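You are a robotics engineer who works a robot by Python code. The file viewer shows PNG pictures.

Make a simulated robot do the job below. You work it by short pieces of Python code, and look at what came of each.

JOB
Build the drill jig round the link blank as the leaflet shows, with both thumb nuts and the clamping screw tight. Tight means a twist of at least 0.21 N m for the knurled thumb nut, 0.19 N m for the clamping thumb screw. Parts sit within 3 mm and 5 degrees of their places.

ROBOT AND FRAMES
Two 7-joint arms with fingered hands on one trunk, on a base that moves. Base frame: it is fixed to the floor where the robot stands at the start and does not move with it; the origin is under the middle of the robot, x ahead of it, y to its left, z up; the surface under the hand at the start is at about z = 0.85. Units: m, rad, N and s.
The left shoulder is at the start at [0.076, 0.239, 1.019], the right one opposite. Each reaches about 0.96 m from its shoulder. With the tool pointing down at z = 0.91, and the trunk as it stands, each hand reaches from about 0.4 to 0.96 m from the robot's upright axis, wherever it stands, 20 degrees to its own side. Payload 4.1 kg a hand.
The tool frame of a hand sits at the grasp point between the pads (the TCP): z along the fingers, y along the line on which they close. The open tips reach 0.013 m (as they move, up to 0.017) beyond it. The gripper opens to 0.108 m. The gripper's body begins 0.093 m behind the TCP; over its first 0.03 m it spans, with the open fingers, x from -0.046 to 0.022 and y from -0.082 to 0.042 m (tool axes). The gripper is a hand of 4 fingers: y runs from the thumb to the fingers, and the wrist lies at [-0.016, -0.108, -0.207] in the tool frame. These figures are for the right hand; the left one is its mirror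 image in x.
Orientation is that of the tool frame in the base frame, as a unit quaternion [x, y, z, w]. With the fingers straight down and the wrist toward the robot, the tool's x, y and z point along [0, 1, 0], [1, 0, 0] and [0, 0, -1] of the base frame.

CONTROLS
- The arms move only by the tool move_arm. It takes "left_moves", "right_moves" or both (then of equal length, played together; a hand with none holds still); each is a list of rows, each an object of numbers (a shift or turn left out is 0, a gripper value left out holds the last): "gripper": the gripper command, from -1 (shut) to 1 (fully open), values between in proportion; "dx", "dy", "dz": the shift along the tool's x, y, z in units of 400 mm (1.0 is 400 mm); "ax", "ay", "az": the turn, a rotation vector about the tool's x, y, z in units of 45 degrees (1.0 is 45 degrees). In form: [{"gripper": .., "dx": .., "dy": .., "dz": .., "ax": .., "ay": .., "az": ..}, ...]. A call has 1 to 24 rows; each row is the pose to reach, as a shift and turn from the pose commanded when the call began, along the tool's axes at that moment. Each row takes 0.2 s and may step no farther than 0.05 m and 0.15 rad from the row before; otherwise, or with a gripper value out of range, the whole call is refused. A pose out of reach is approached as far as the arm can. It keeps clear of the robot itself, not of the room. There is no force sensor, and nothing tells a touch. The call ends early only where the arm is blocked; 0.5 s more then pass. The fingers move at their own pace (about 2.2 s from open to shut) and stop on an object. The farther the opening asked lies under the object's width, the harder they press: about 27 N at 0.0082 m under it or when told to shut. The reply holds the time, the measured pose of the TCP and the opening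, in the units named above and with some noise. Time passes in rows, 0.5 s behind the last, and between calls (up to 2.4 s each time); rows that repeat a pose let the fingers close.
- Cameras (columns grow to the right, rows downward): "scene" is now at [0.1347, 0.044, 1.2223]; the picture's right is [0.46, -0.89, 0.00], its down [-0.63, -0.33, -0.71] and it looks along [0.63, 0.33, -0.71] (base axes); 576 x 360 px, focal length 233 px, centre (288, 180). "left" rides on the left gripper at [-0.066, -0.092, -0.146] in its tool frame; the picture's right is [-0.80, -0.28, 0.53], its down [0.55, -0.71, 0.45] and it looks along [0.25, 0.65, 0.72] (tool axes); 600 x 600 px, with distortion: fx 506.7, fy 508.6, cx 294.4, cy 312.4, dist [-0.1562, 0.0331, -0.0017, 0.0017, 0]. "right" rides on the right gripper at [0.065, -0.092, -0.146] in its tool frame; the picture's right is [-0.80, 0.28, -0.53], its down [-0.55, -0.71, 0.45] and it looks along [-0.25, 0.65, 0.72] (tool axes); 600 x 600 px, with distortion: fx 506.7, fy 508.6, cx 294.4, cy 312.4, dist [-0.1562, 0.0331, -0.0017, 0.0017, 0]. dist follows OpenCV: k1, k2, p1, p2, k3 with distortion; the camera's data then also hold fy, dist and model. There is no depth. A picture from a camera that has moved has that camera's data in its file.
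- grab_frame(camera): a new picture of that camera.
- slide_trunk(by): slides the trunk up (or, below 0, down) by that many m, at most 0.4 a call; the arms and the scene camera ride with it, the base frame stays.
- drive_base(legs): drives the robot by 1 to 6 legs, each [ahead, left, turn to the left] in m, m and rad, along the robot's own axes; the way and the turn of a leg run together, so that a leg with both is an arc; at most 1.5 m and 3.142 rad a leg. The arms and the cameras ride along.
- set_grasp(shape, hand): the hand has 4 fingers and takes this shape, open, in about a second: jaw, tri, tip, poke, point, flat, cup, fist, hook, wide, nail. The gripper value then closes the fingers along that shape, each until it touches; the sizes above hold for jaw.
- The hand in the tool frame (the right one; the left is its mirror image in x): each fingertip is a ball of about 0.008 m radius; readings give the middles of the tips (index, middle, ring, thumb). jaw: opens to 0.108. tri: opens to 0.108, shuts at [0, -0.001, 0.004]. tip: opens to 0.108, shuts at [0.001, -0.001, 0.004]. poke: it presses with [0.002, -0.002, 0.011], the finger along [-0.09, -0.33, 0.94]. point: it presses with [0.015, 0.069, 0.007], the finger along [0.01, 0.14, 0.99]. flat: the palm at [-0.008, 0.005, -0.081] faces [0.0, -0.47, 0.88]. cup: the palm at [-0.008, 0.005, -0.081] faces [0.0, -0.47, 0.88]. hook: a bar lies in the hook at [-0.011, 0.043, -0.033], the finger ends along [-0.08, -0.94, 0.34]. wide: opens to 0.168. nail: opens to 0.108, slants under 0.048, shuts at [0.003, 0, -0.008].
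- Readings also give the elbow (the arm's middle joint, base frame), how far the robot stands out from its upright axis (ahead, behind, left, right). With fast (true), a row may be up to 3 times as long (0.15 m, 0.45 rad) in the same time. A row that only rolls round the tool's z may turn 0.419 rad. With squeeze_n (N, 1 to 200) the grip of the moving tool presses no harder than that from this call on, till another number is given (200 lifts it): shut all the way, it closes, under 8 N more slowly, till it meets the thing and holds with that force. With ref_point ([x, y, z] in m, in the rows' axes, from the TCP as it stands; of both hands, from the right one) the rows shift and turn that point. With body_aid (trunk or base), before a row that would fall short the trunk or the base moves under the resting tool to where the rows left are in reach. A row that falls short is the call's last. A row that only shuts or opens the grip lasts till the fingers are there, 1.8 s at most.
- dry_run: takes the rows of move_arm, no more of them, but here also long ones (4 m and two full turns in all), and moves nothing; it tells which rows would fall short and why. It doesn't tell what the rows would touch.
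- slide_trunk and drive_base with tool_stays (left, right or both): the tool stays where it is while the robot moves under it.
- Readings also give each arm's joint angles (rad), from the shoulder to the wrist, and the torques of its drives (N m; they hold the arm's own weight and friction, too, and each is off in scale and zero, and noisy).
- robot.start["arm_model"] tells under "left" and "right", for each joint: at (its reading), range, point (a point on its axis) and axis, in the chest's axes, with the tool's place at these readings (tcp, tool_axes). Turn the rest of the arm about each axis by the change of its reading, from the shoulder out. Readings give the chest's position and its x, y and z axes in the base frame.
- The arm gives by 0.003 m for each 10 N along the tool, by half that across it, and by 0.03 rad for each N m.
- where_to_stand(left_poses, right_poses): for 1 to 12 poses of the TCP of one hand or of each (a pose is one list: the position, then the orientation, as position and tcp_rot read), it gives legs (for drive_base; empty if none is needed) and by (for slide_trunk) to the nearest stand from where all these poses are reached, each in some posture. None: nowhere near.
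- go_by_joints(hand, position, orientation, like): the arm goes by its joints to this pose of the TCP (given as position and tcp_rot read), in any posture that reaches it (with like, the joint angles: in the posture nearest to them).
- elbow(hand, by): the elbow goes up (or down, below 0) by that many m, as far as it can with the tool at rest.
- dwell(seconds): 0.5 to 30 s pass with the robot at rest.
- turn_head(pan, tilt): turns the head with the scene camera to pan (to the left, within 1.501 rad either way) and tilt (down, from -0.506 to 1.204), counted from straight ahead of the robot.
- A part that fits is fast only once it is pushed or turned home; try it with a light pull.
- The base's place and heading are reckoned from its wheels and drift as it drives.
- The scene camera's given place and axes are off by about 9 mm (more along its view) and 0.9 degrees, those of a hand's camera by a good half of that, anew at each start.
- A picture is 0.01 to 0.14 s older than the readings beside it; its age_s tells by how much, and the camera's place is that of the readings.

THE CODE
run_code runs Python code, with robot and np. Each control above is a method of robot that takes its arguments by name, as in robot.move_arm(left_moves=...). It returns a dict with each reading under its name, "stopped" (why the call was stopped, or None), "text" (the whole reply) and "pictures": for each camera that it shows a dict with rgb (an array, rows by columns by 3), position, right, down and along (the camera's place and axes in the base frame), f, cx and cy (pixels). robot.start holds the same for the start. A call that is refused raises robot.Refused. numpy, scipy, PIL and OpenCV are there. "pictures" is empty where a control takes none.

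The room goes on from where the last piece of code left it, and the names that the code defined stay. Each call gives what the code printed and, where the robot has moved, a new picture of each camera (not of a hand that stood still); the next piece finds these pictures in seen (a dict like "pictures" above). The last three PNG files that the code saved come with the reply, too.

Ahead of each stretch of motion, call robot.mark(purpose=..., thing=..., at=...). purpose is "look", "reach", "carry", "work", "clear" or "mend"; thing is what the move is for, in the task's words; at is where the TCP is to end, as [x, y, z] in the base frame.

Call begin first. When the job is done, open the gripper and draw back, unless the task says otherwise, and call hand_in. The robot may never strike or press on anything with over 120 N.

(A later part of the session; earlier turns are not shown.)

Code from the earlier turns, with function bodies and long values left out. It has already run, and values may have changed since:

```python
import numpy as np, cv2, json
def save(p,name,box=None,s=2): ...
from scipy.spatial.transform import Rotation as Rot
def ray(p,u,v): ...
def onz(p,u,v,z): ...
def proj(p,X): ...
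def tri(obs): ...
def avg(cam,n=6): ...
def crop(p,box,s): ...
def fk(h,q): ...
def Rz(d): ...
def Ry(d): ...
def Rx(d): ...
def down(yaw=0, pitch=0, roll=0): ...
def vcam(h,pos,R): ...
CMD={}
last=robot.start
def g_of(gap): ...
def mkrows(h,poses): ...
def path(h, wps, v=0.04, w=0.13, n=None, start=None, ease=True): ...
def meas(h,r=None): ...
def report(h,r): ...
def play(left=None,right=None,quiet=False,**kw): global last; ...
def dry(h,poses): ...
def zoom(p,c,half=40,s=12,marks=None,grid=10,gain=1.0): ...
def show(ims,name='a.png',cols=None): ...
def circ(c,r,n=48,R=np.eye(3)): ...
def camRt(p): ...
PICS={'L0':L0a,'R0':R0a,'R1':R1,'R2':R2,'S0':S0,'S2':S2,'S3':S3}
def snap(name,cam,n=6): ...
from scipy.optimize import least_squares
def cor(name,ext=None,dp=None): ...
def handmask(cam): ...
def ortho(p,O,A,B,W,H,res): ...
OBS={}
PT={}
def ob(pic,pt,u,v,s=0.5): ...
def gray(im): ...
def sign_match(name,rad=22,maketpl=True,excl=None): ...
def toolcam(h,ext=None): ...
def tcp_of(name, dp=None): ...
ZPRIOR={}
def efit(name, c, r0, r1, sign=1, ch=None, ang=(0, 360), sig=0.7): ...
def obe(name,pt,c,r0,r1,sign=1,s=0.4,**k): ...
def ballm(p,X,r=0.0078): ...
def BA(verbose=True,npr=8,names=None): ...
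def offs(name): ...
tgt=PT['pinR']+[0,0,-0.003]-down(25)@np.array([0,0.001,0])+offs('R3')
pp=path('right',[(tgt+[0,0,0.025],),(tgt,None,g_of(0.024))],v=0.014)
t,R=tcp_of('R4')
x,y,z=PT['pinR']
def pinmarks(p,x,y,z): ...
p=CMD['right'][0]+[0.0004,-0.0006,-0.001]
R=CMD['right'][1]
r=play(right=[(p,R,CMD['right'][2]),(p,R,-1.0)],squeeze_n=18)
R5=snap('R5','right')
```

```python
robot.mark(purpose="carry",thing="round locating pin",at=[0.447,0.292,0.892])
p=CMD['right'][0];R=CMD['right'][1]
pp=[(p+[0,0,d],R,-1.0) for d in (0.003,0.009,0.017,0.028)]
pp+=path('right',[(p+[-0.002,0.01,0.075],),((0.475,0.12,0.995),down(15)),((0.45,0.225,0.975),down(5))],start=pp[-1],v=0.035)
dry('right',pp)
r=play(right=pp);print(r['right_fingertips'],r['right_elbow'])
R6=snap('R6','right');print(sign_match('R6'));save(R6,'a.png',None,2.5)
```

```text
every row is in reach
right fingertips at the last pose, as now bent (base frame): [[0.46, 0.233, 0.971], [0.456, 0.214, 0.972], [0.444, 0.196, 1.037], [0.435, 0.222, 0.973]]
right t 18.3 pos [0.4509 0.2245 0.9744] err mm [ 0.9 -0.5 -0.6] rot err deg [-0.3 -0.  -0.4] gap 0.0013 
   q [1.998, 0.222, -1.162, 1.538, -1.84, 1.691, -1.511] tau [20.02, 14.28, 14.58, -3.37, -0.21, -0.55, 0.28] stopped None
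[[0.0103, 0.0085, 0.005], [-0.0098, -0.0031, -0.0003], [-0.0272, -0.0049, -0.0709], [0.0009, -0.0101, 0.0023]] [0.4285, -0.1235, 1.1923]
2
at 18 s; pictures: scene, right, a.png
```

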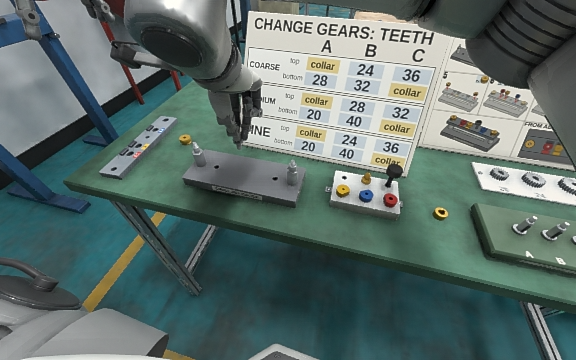

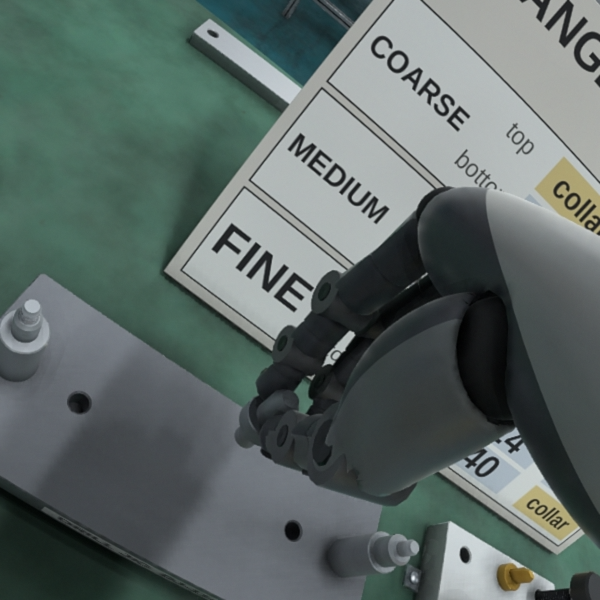

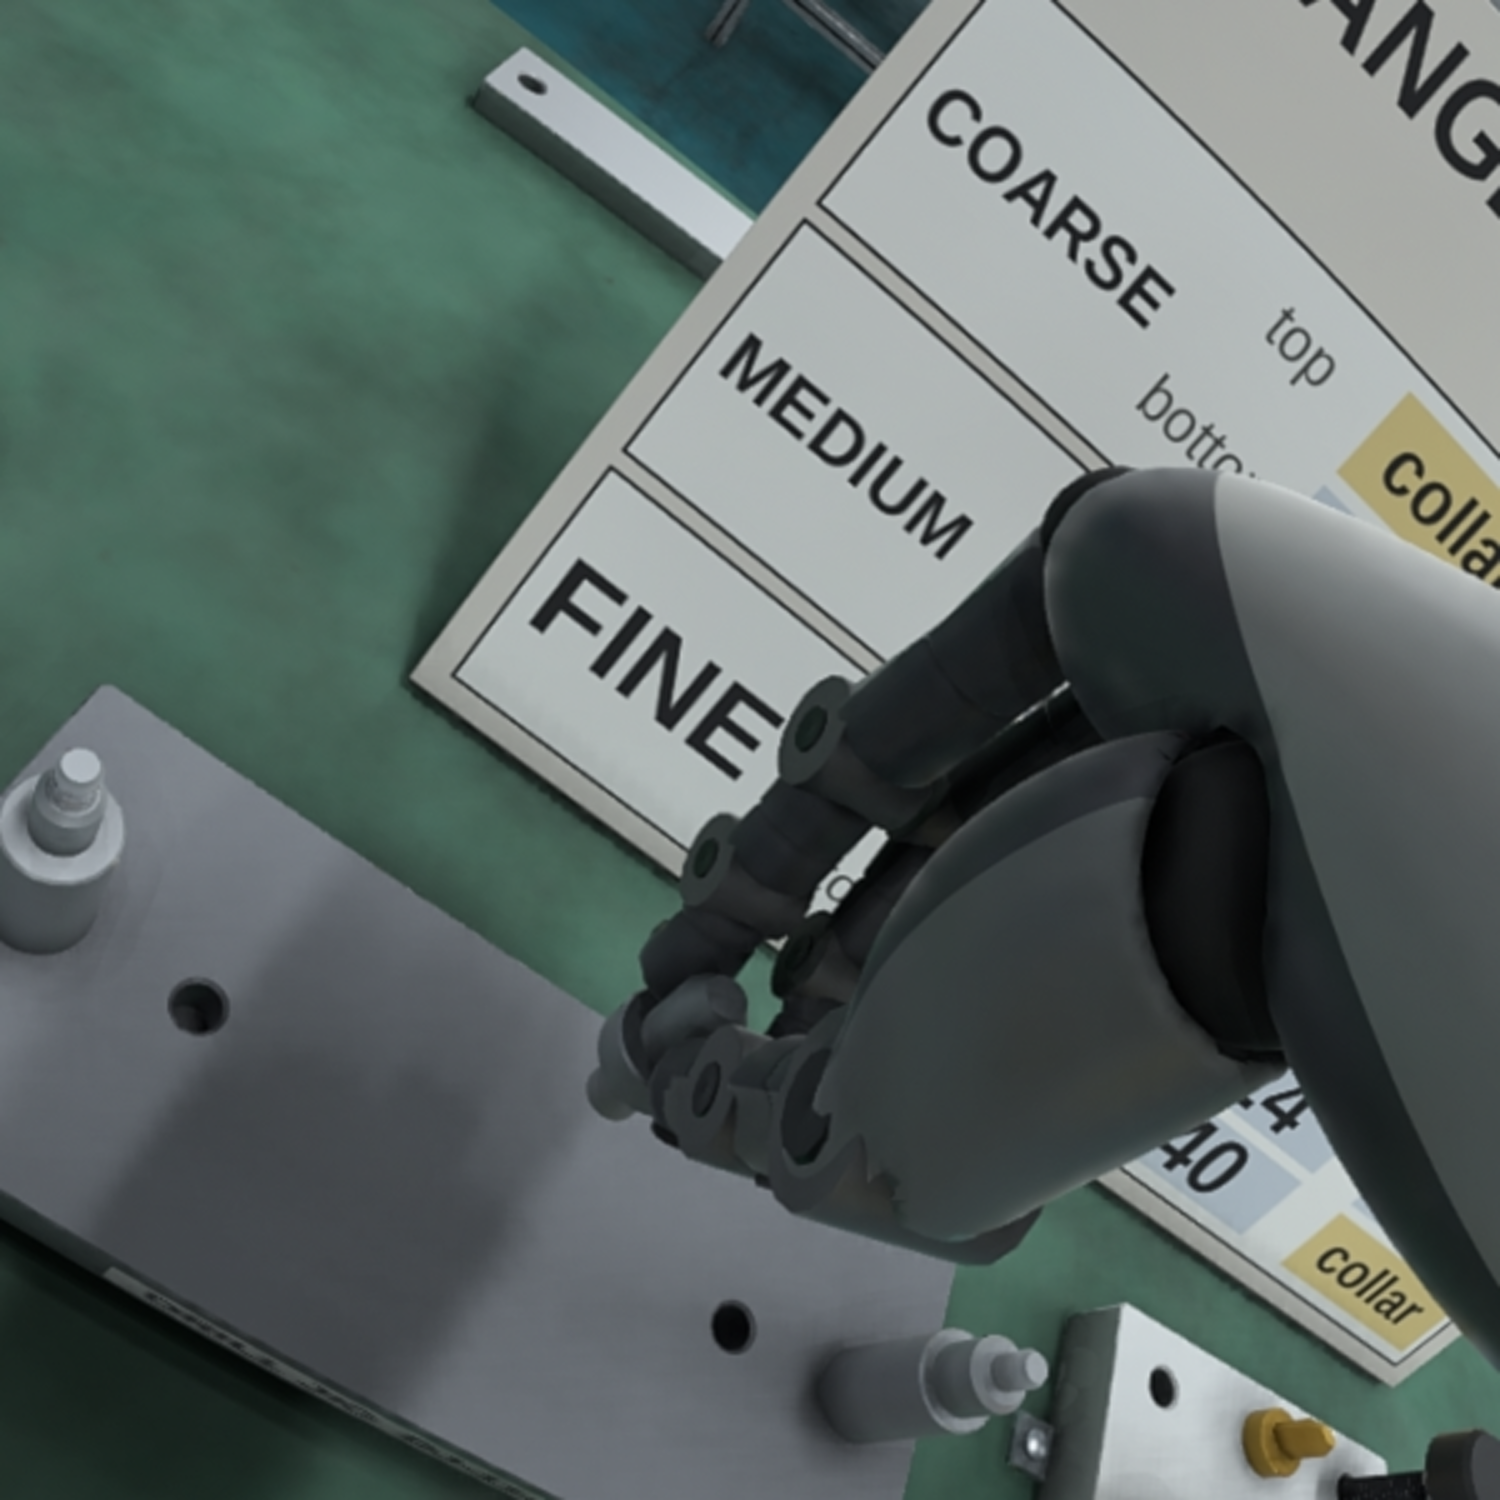

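```python
tc=toolcam('right');ft=np.array(r['right_fingertips']);m=[ballm(tc,x) for x in ft]
S5=snap('S5','scene')
show([zoom(R6,(280,415),55,8,gain=1.8,grid=10),zoom(R6,(280,415),55,8,gain=1.8,grid=10,marks=m),zoom(R5,(280,415),55,8,gain=1.8,grid=10),zoom(S5,(240,135),22,20,gain=1.4)],cols=2)
```

```text
at 18 s; pictures: a.png
```

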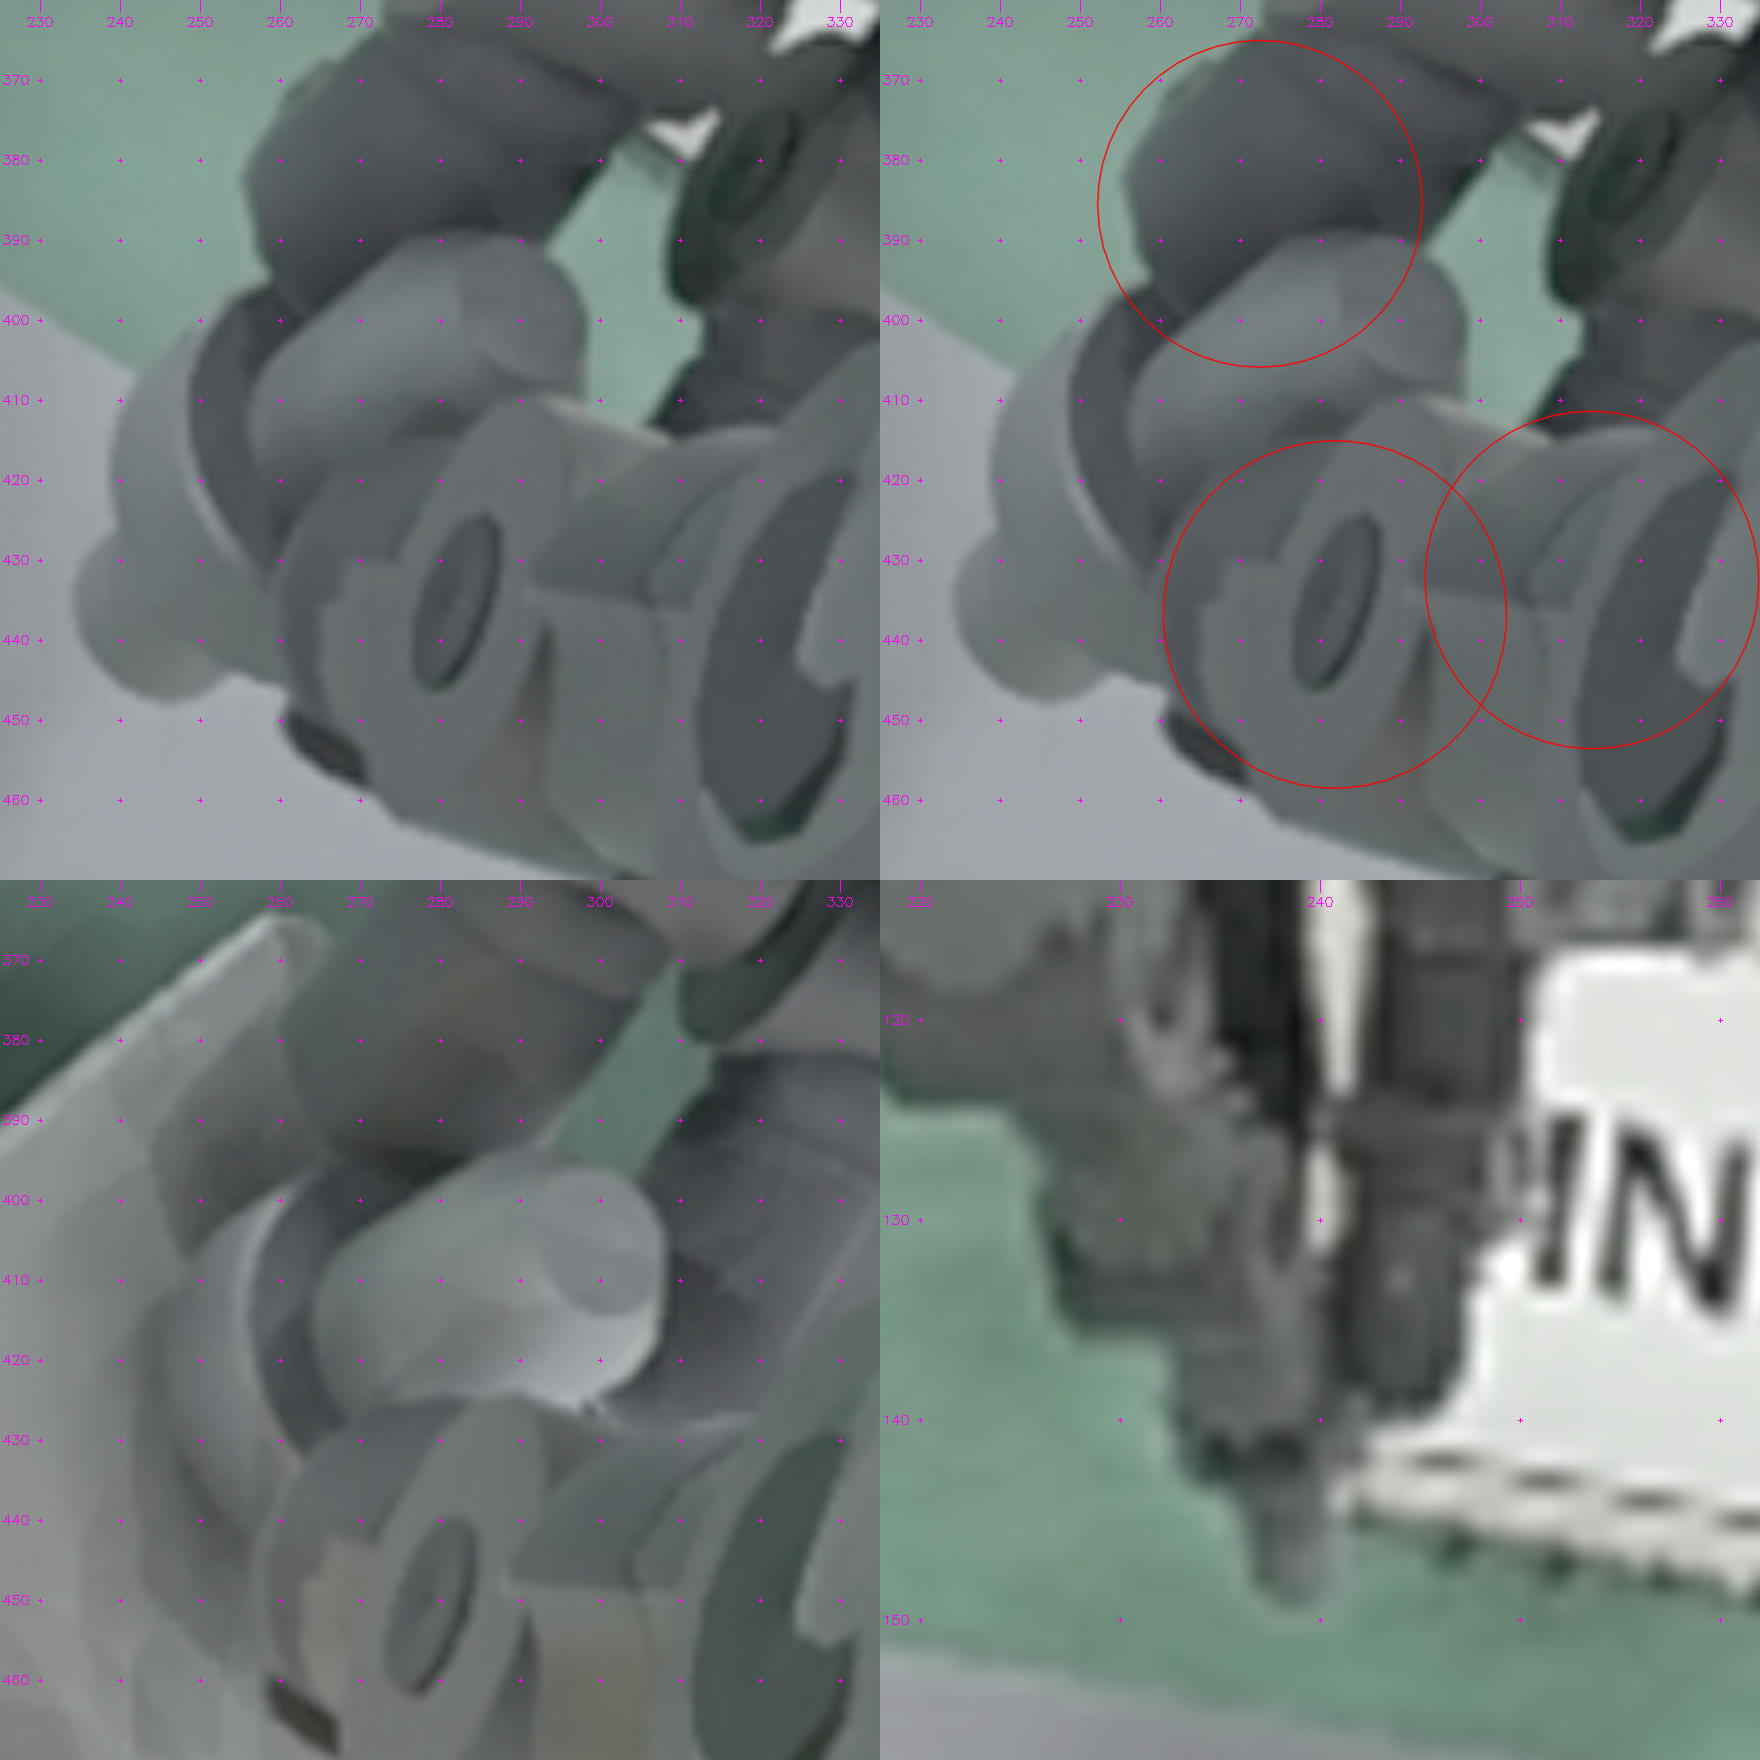

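```python
print(sign_match('R6'),sign_match('S3'),sign_match('S0'),sign_match('S2'),sign_match('S4'),sign_match('S5'))
obe('R6','hL',(79.4,402.6),8,16);obe('R6','hR',(293.3,530.5),6,14);obe('R6','postL',(32,306.6),4,11,-1);obe('R6','postR',(413.5,547),3,11,-1)
ob('R6','signBL',163.8,271,0.7)
BA(names=['hL','hR','postL','postR','pinR','signBL'],npr=3)
ims=[]
for k,c in (('hL',(79,402)),('hR',(293,530)),('postL',(28,325)),('postR',(395,550))):
    ims.append(zoom(cor('R6'),c,30,12,gain=1.3,marks=[proj(cor('R6'),circ(PT[k],0.005 if k[0]=='h' else 0.0035))]))
show(ims,cols=2)
```

```text
2 15 18 18 12 15
R6 hL [ 78.75 403.08] [20.  24.6 98.7]
R6 hR [292.   530.12] [15.1 20.8  0. ]
R6 postL [ 31.87 305.68] [13.2 15.5 99.8]
R6 postR [414.37 546.84] [  8.3  14.9 168.2]
left ext [0. 0. 0. 0. 0. 0.] sd [6. 6. 6. 3. 3. 3.]
right ext [-2.5  8.5  6.5 -1.3 -1.6 -7.7] sd [2.8 2.3 1.6 0.6 0.8 0.9]
scene ext [-0.8  4.7 -6.7 -1.2  4.7 -9.2] sd [2.3 1.8 1.5 0.9 1.3 0.9]
R4 7 rms 0.50 dp [ 0.2  0.4  0.1 -0.1  0.3 -1. ] []
R6 7 rms 0.12 dp [ 0.9 -0.2  0.4 -0.1 -0.3 -0.3] []
S5 15 rms 0.03 dp [ 0.1  0.1  0.   0.  -0.   0. ] []
hL [0.4455 0.2894 0.8713] [0.9 0.7 1.1]
hR [0.4523 0.1544 0.8712] [0.9 0.6 1.1]
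postL [0.4443 0.3264 0.9301] [1.3 0.9 2.1]
postR [0.4539 0.1172 0.9307] [0.8 0.6 1. ]
pinR [0.506  0.0146 0.8897] [1.2 0.5 1.6]
signBL [0.5598 0.2986 0.8523] [1.2 0.9 1.3]
at 18 s; pictures: a.png
```

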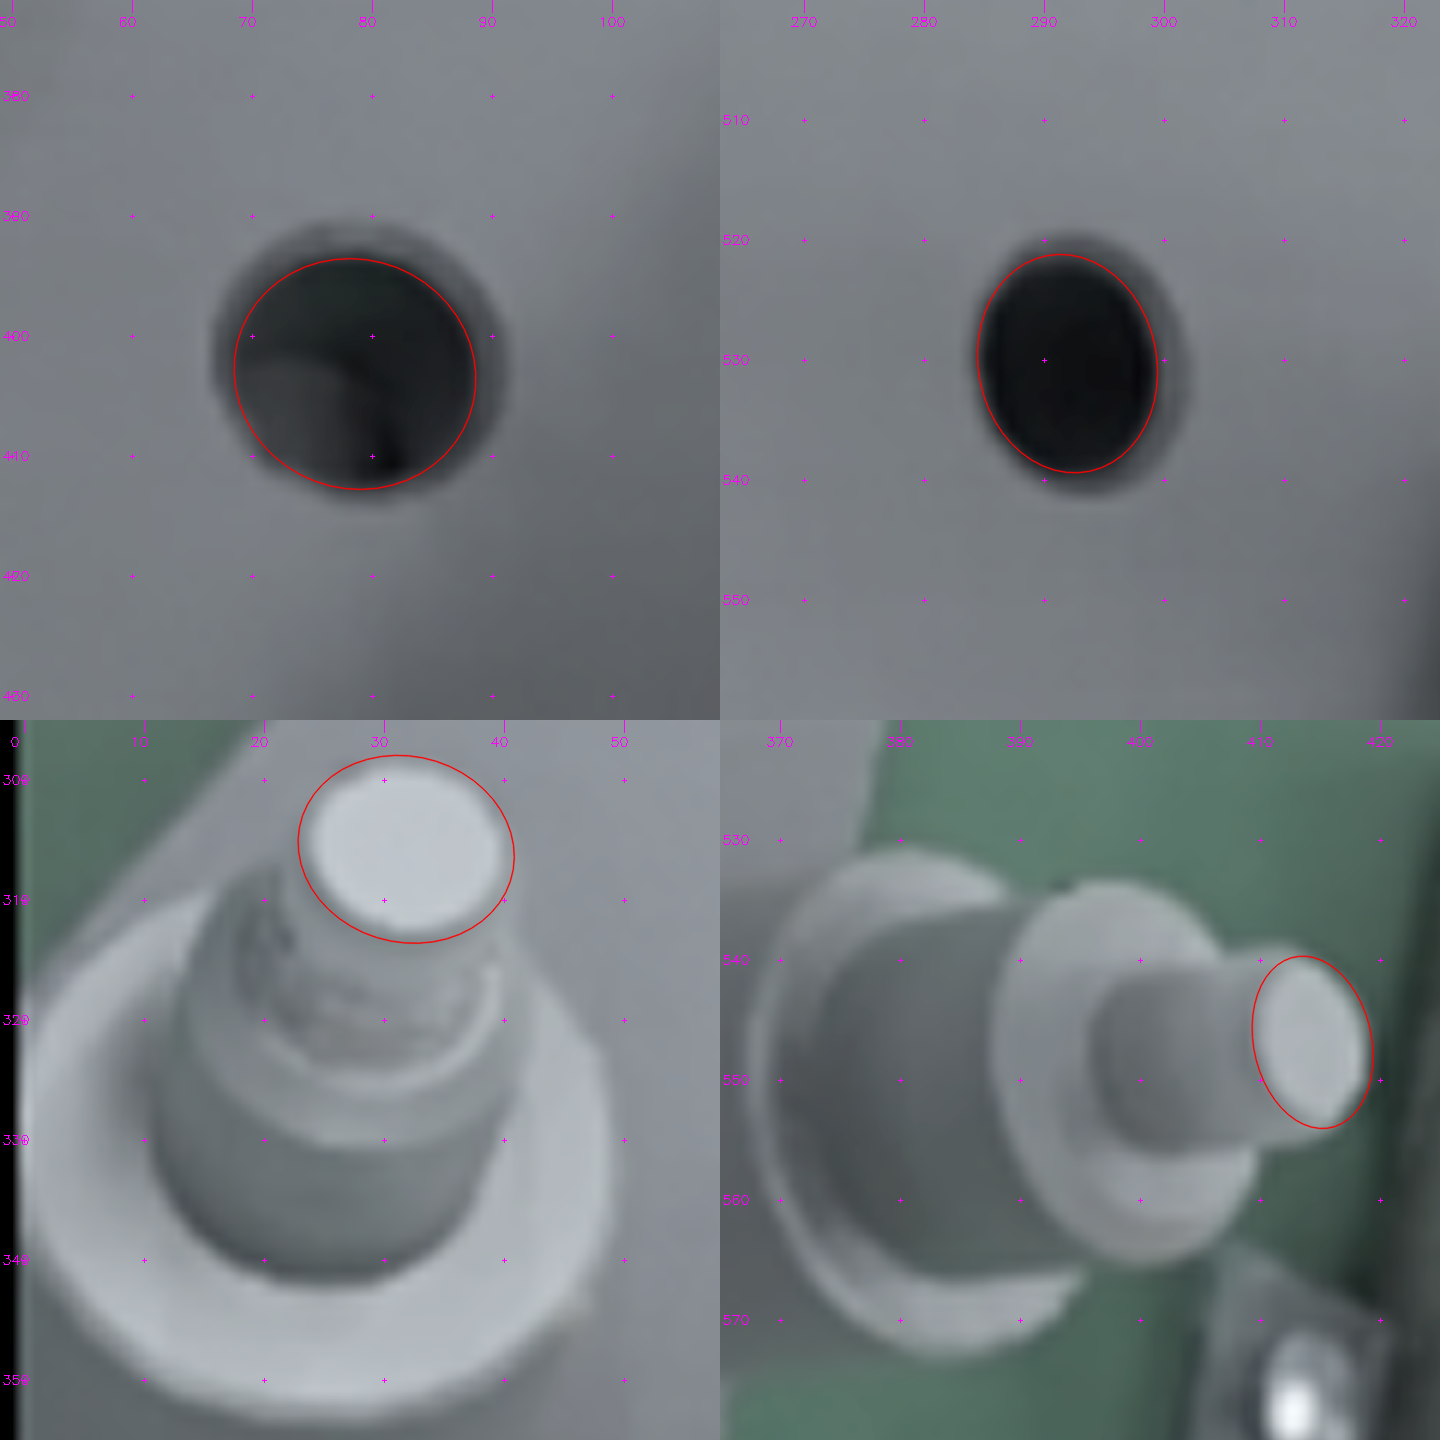

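```python
ob('R6','hL',79.2,402.2,0.3);ob('R6','hR',293.2,530.2,0.3);BA(verbose=False)
def pdist(poly,P):
    P=np.atleast_2d(P).astype(float);A=poly[:-1];B=poly[1:];D=B-A
    t=np.clip(((P[:,None]-A)*D).sum(2)/(D*D).sum(1),0,1);E=P[:,None]-(A+t[...,None]*D);d=np.linalg.norm(E,axis=2);i=d.argmin(1);n=np.arange(len(P))
    c=poly[:-1].mean(0);s=np.sign(((P-c)*E[n,i]).sum(1));return d[n,i]*s
E2={0:[(129.4,351),(136.5,358.2),(142.5,352.5),(135,345.8)],1:[(117.5,361),(128,372.3),(121,369)],2:[(110.8,361),(128,378.7),(116,372.5),(139,374.5)],3:[(107,365),(124,383.3),(112,378)]}
E4={0:[(302,399.3),(310.3,410),(304,418.2),(294.2,407)],1:[(266.3,418),(282,436.3),(272,431)],2:[(256.8,417),(259.5,404),(261,433),(300.5,432),(296.5,440)],3:[(248,425),(252,440),(249,416)]}
def pinc(d,top,Rp): return [circ(top-Rp[:,2]*z,r,72,Rp) for z,r in ((0,d[0]),(d[1],d[2]),(d[1],d[3]),(d[1]+d[4],d[3]),(d[1]+d[4]+d[5],d[6]))]
def res_c(p,C,E): return np.concatenate([pdist(proj(p,C[k]),P) for k,P in E.items()])
def f(x):
    d=list(x[:5])+[0.014,0.0045]
    return np.concatenate([res_c(cor('R2'),pinc(d,PT['pinR']+[x[5],x[6],0],np.eye(3)),E2),res_c(cor('R4'),pinc(d,PT['pinR']+[x[7],x[8],0],np.eye(3)),E4)])
s=least_squares(f,[0.0035,0.016,0.006,0.009,0.006,0,0,0,0],x_scale=1e-3);print(s.x*1e3,np.round(s.fun,1));PD=list(s.x[:5])
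E6={0:[(282.3,395),(292,407.5),(298.3,402),(288,389.7)],1:[(256,412),(258,405),(258,420)],2:[(248.5,411),(251,401),(250.5,422),(255,430),(258,396)],3:[(238.6,418),(241,409),(240,426),(258,445.3)],4:[(234,435),(246,447.8),(238,444),(236,429),(252,445.7)]}
ES={4:[(238.7,149.5),(236.6,147.6),(240.7,147.8)]}
t,R=tcp_of('R6')
def pose(x): return t+R@x[:3],Rot.from_rotvec([x[3],x[4],0]).as_matrix()
def f(x):
    top,Rp=pose(x);C=pinc(PD+[x[5],x[6]],top,Rp)
    return np.concatenate([res_c(cor('R6'),C,E6)/0.4,res_c(cor('S5'),C,ES)/0.5,[(x[5]-0.014)/0.004,(x[6]-0.0045)/0.0005,(x[2]+0.006)/0.002]])
s=least_squares(f,[0.005,0,-0.006,0,0,0.014,0.0045],x_scale=1e-3);print(s.x*1e3,np.round(s.fun,1),np.sqrt(np.diag(np.linalg.inv(s.jac.T@s.jac)))*1e3)
top,Rp=pose(s.x);C=pinc(PD+list(s.x[5:]),top,Rp);print('tip in tool',R.T@(C[4][:-1].mean(0)-t),'tilt',np.degrees(s.x[3:5]))
show([zoom(R6,(275,418),45,10,gain=1.8,marks=[proj(cor('R6'),c) for c in C]),zoom(S5,(240,135),22,20,gain=1.4,marks=[proj(cor('S5'),c) for c in C])])
```

```text
[ 3.6384 16.0999  5.9528 10.0576  7.8124 -0.0751  0.0303 -0.0058  0.0359] [ 0.2  0.7  0.  -0.6  0.1  0.2  0.  -0.4 -0.2 -0.6 -1.  -0.  -0.3  0.1  0.1  0.2  0.1 -0.6  0.   0.3 -0.6  0.2  1.2  0.4  0.1 -0.  -0.4  0.7 -0.4]
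[  3.4909   3.9046  -0.3971 -59.3425 101.7471  14.247    5.009 ] [ 0.7  0.3 -1.6  0.5  1.8  3.2  1.1 -2.6 -2.3 -1.2  0.3 -4.2 -0.2  0.3 -1.2 -1.4  0.5 -0.1  0.2  0.1 -0.5 -0.9  3.  -0.8  0.1  1.   2.8] [ 0.3853  0.6069  0.9087  6.2398 12.808   0.5325  0.1232]
tip in tool [ 0.0017 -0.0001  0.0375] tilt [-3.4001  5.8297]
at 18 s; pictures: a.png
```

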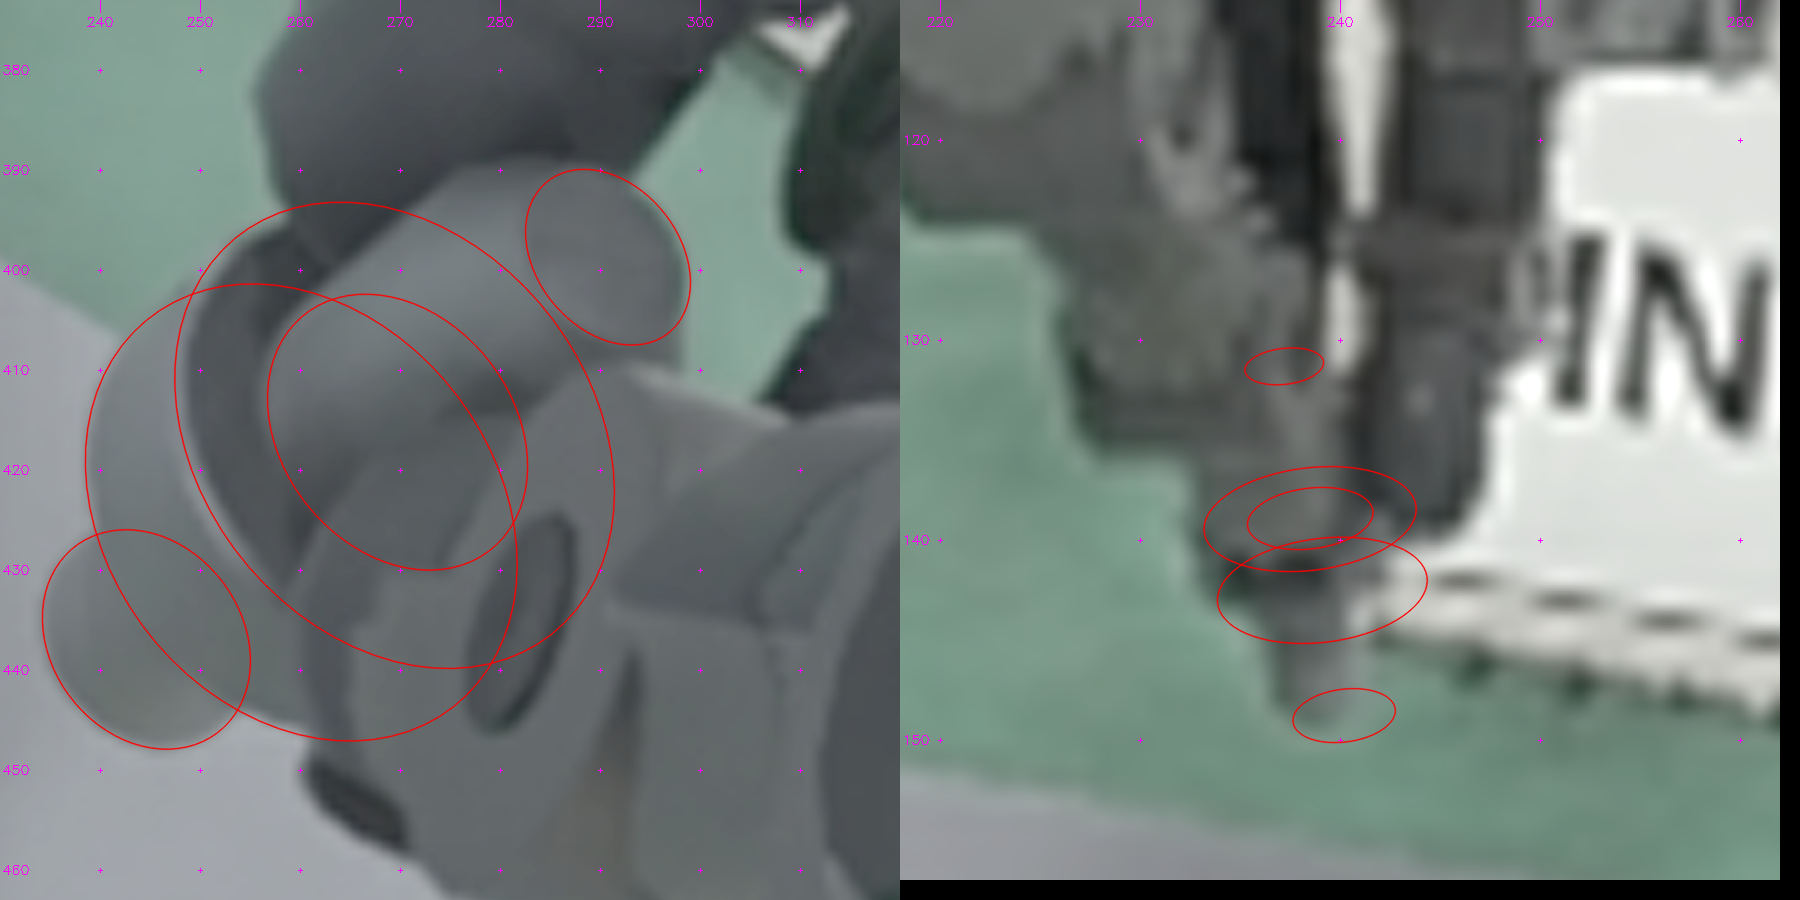

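```python
def f(x):
    top,Rp=pose(x);d=list(np.array(PD)*x[7]);C=pinc(d+[x[5],x[6]],top,Rp)
    tip=C[4][:-1].mean(0)
    return np.concatenate([res_c(cor('R6'),C,E6)/0.5,(proj(cor('S5'),tip)-[238.6,148.3])/0.4,[(x[5]-0.014)/0.004,(x[6]-0.0045)/0.0005,(x[2]+0.0065)/0.0015,(x[7]-0.99)/0.02]])
s=least_squares(f,[0.005,0,-0.006,0,0,0.014,0.0045,1],x_scale=[1e-3]*3+[0.03,0.03,1e-3,1e-3,0.01]);print(s.x*1e3,np.round(s.fun,1),np.sqrt(np.diag(np.linalg.inv(s.jac.T@s.jac)))*1e3)
top,Rp=pose(s.x);C=pinc(list(np.array(PD)*s.x[7])+list(s.x[5:7]),top,Rp);print('tip in tool',R.T@(C[4][:-1].mean(0)-t),'tilt',np.degrees(s.x[3:5]))
ft=np.array(last['right_fingertips'])
show([zoom(R6,(275,418),45,10,gain=1.8,marks=[proj(cor('R6'),c) for c in C]),zoom(S5,(240,135),22,20,gain=1.4,marks=[proj(cor('S5'),c) for c in C]+[(ballm(cor('S5'),t+R@x,0.007),(0,255,0)) for x in ft])])
```

```text
[  4.8621   1.9184  -3.1565 -55.6098 116.3553  13.89     4.7635 960.7345] [ 0.   0.4  0.1  1.   1.3  2.7  0.8 -1.8 -1.4 -0.5  0.8 -2.5  0.2  0.7 -0.6 -0.4 -0.  -0.2 -0.4  0.4  0.4  0.2 -1.5 -0.   0.5  2.2 -1.5] [ 0.3966  0.6153  0.8939  7.9828 17.1984  0.6467  0.1417  7.7166]
tip in tool [ 0.0033 -0.0025  0.0334] tilt [-3.1862  6.6667]
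at 18 s; pictures: a.png
```

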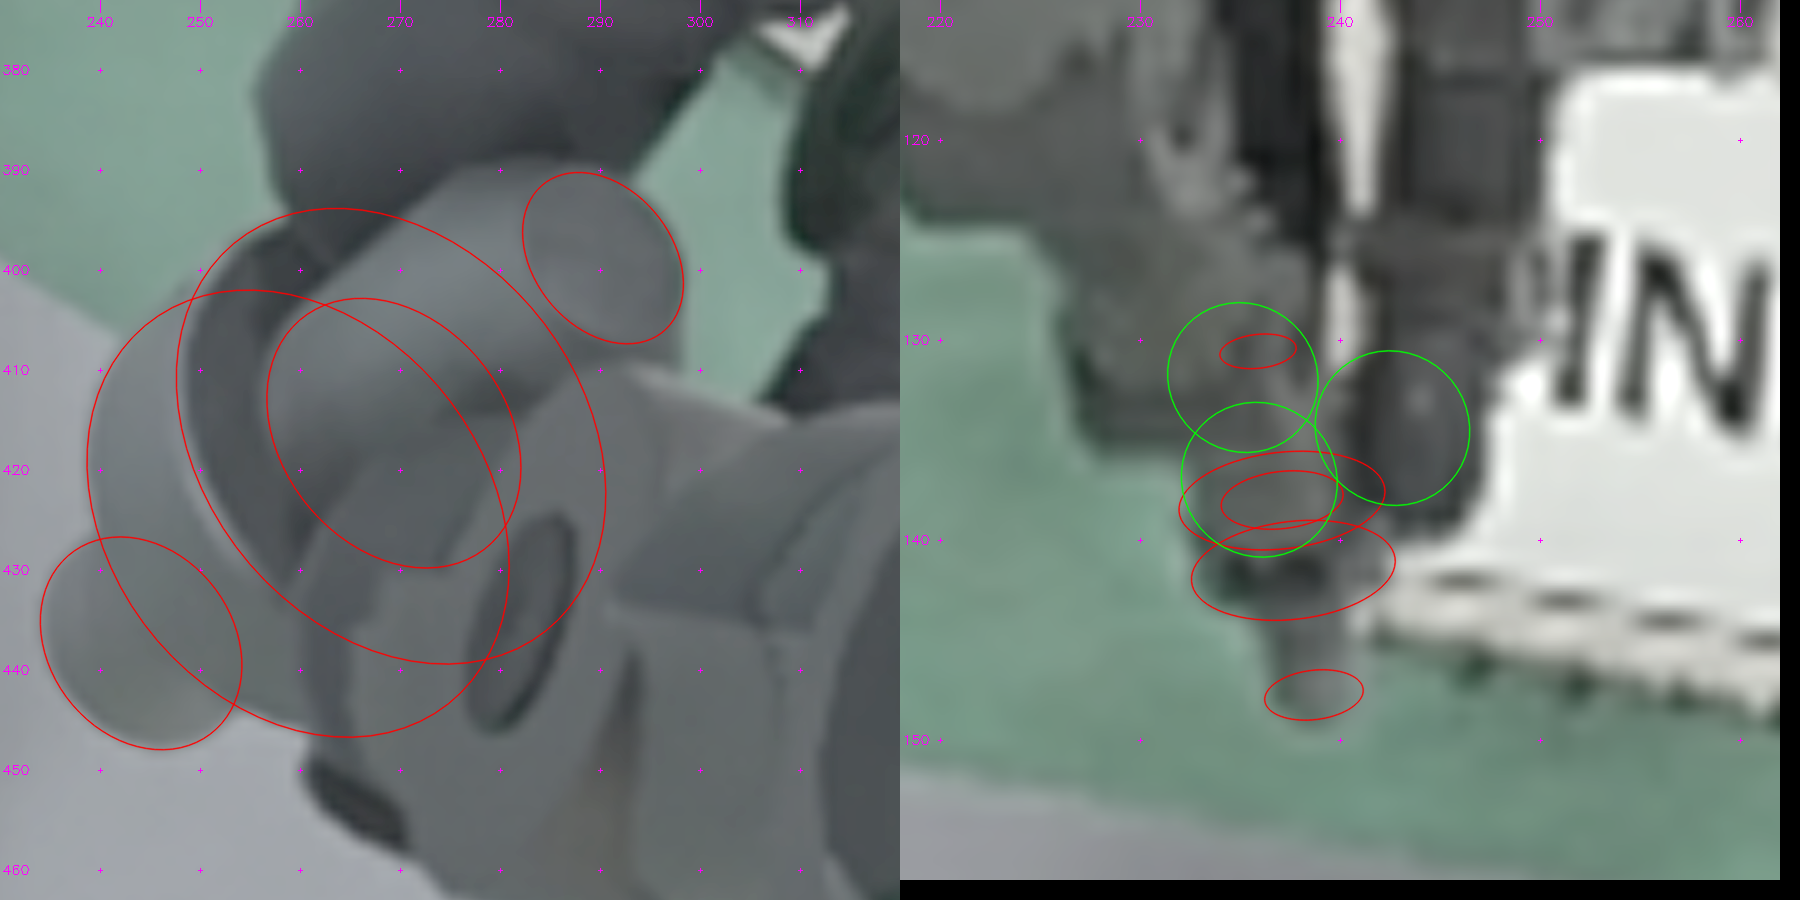

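```python
tipT=R.T@(C[4][:-1].mean(0)-t);axT=R.T@Rp[:,2]
Rn=Rp.T@CMD['right'][1]
print(offs('R6'),tipT,axT)
tgt=PT['hL']+[0,0,0.008]-Rn@tipT+offs('R6');print(tgt)
pp=path('right',[(tgt+[0,-0.008,0.03],Rn),(tgt,)],v=0.025)
dry('right',pp)
r=play(right=pp);print(r['right_fingertips'],r['right_elbow'])
R7=snap('R7','right');S6=snap('S6','scene');print(sign_match('R7'),sign_match('S6'))
t,R=tcp_of('R7');d7=list(np.array(PD)*s.x[7])+list(s.x[5:7]);topT=s.x[:3].copy()
def axR(a):
    a=a/np.linalg.norm(a);v=np.cross([0,0,1],a);return Rot.from_rotvec(v/max(1e-9,np.linalg.norm(v))*np.arccos(a[2])).as_matrix()
C=pinc(d7,t+R@topT,axR(R@axT))
show([zoom(R7,(265,425),55,8,gain=1.8,marks=[proj(cor('R7'),c) for c in C]+[(proj(cor('R7'),circ(PT['hL'],0.006)),(0,255,0))]),zoom(S6,(213,155),22,20,gain=1.4,marks=[proj(cor('S6'),c) for c in C])])
```

```text
[-0.0003  0.0025  0.0026] [ 0.0033 -0.0025  0.0334] [ 0.0413  0.1204 -0.9919]
[0.4444 0.2872 0.9155]
every row is in reach
right fingertips at the last pose, as now bent (base frame): [[0.452, 0.296, 0.912], [0.442, 0.275, 0.915], [0.433, 0.254, 0.984], [0.434, 0.286, 0.912]]
right t 19.8 pos [0.4457 0.2858 0.916 ] err mm [ 1.3 -1.4  0.5] rot err deg [0.1 0.1 0. ] gap 0.0001 
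   q [2.044, 0.063, -1.297, 1.48, -1.958, 1.564, -1.344] tau [18.76, 16.32, 14.24, -3.39, -0.33, -0.34, 0.28] stopped None
[[0.0098, 0.0082, 0.0048], [-0.0096, -0.0018, 0.0015], [-0.0272, -0.0049, -0.0709], [0.0006, -0.0117, 0.0028]] [0.412, -0.0621, 1.1771]
1 13
at 20 s; pictures: scene, right, a.png
```

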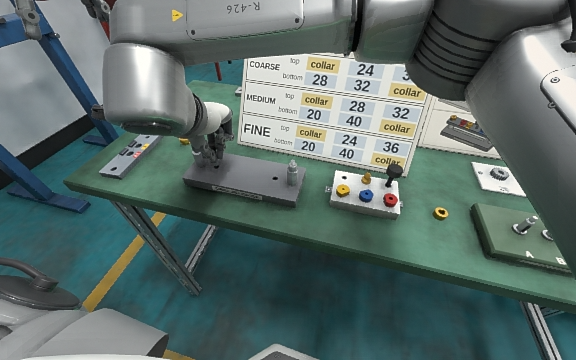

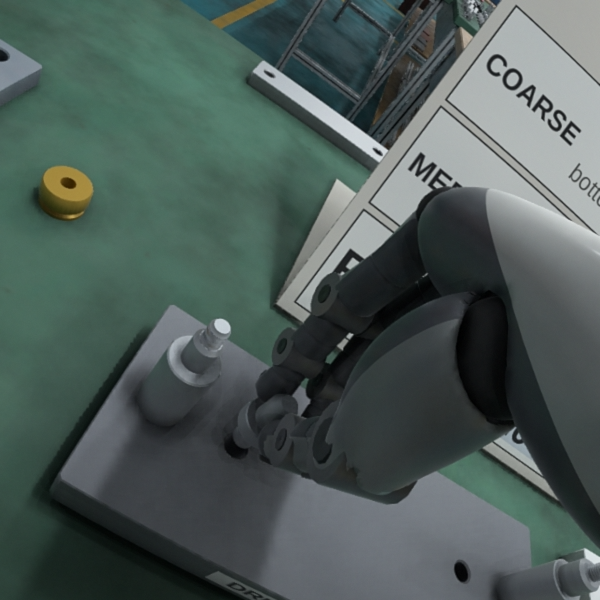

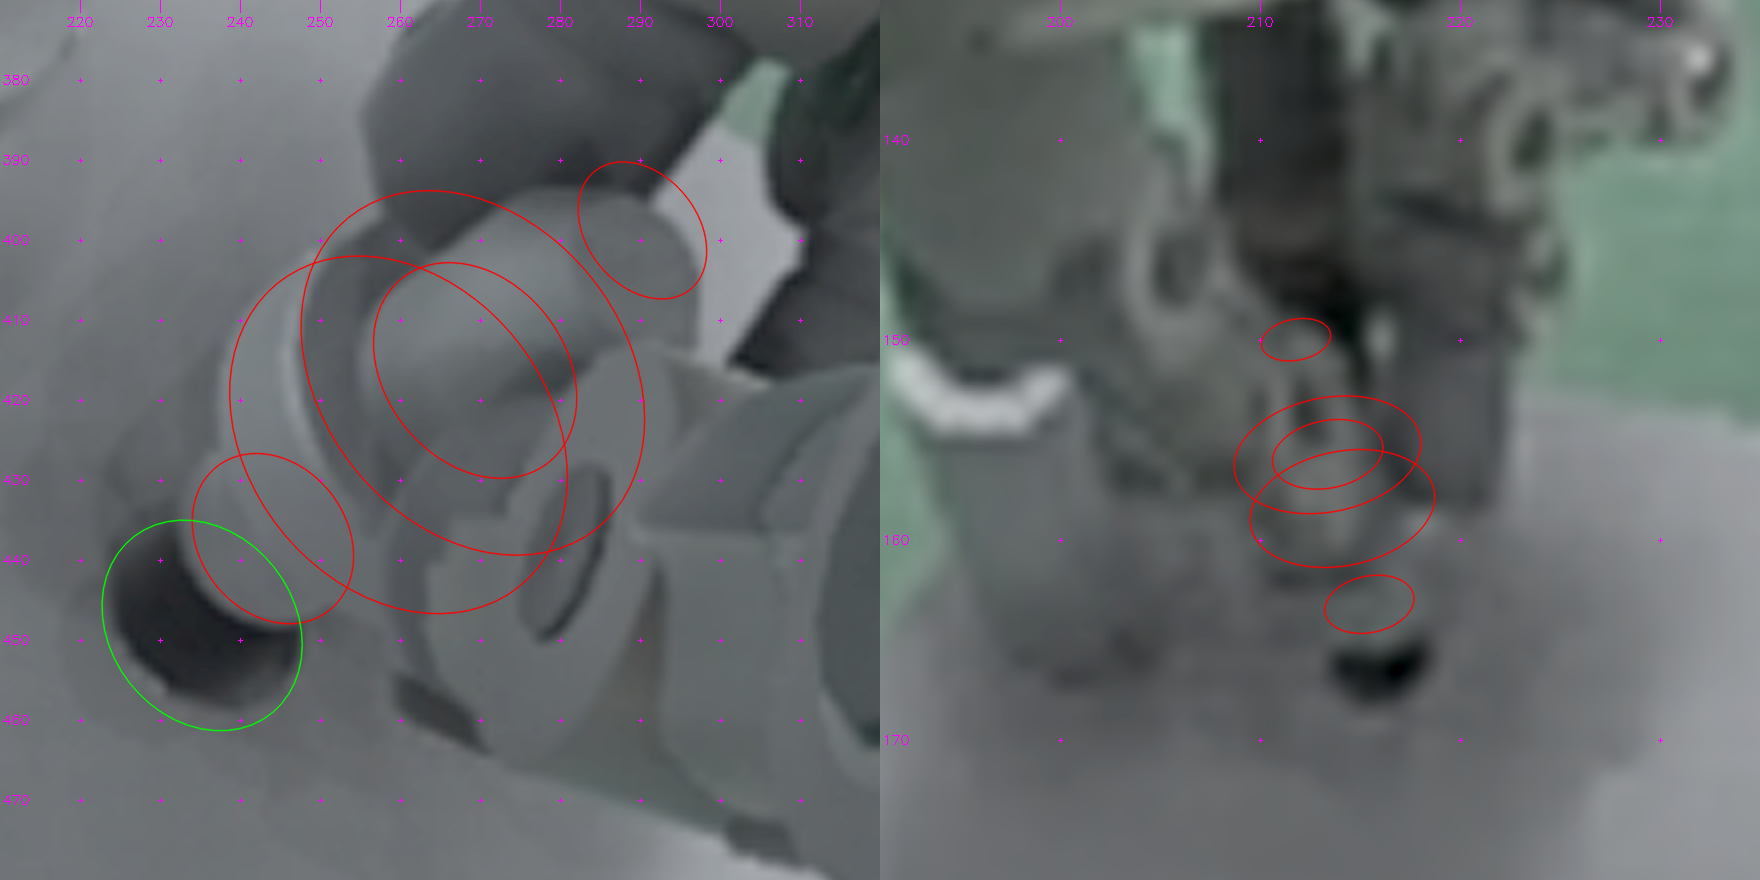

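```python
obe('R7','hR',(461.5,571.5),5,14,s=1.0);obe('R7','postL',(222.5,326.5),4,12,-1);ob('R7','hL',235.2,448.0,0.8);ob('R7','signBL',276.3,303.5,0.8)
obe('R7','nut1',(68.5,182.7),3,10);obe('L0','nut1',(499.4,392.5),2,8)
ob('S3','nut1',184.2,137.3,0.5)
obe('R7','blA',(269.5,74.3),1,9,s=0.6);obe('R6','blA',(213,34),1,9,s=0.6);obe('L0','blA',(376.3,181),2,8);obe('L0','blB',(467.5,106),2,8);obe('R7','blB',(378.5,151.5),1,7,s=0.8)
BA(names=['hL','hR','postL','postR','nut1','blA','blB'],npr=3)
show([zoom(R7,(265,425),45,10,gain=1.8),zoom(S6,(215,161),12,37,gain=1.4,grid=2)])
```

```text
R7 hR [460.61 571.65] [ 12.3  21.1 160.2]
R7 postL [221.99 325.63] [ 13.   17.9 127.1]
R7 nut1 [ 67.92 182.62] [ 10.3  16.  111. ]
L0 nut1 [499.09 392.1 ] [ 9.5 10.4 74.6]
R7 blA [269.45  74.14] [  3.6  13.8 121.4]
R6 blA [212.45  33.38] [  5.1  12.9 119.8]
L0 blA [376.05 180.44] [ 6.8 10.6 49.3]
L0 blB [466.7  106.38] [ 6.4 11.  60.4]
R7 blB [377.32 151.32] [  3.8  12.1 128.5]
left ext [-5.6  2.9 -0.3  2.1 -0.3  3.1] sd [3.8 4.3 4.8 2.3 2.1 2.4]
right ext [-1.   9.7  7.7 -1.5 -1.3 -8. ] sd [2.6 2.1 1.5 0.6 0.7 0.9]
scene ext [-0.7  4.8 -5.8 -1.3  4.4 -9.4] sd [2.3 1.7 1.4 0.9 1.3 0.9]
S5 15 rms 0.02 dp [ 0.1  0.1 -0.   0.  -0.   0. ] []
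R7 8 rms 0.51 dp [ 0.3  0.2 -0.3  0.1  0.3 -0.2] []
S6 13 rms 0.03 dp [ 0.2  0.3  0.   0.  -0.  -0. ] []
hL [0.4461 0.29   0.8716] [0.8 0.6 0.9]
hR [0.4526 0.1545 0.8715] [0.8 0.6 0.9]
postL [0.4438 0.3267 0.9316] [0.9 0.6 1. ]
postR [0.454  0.1175 0.9306] [0.8 0.5 0.9]
nut1 [0.5312 0.434  0.8608] [2.1 1.3 2.2]
blA [0.8324 0.4165 0.8582] [4.8 1.4 2.6]
blB [0.846  0.28   0.8585] [5.7 1.4 2.9]
at 20 s; pictures: a.png
```

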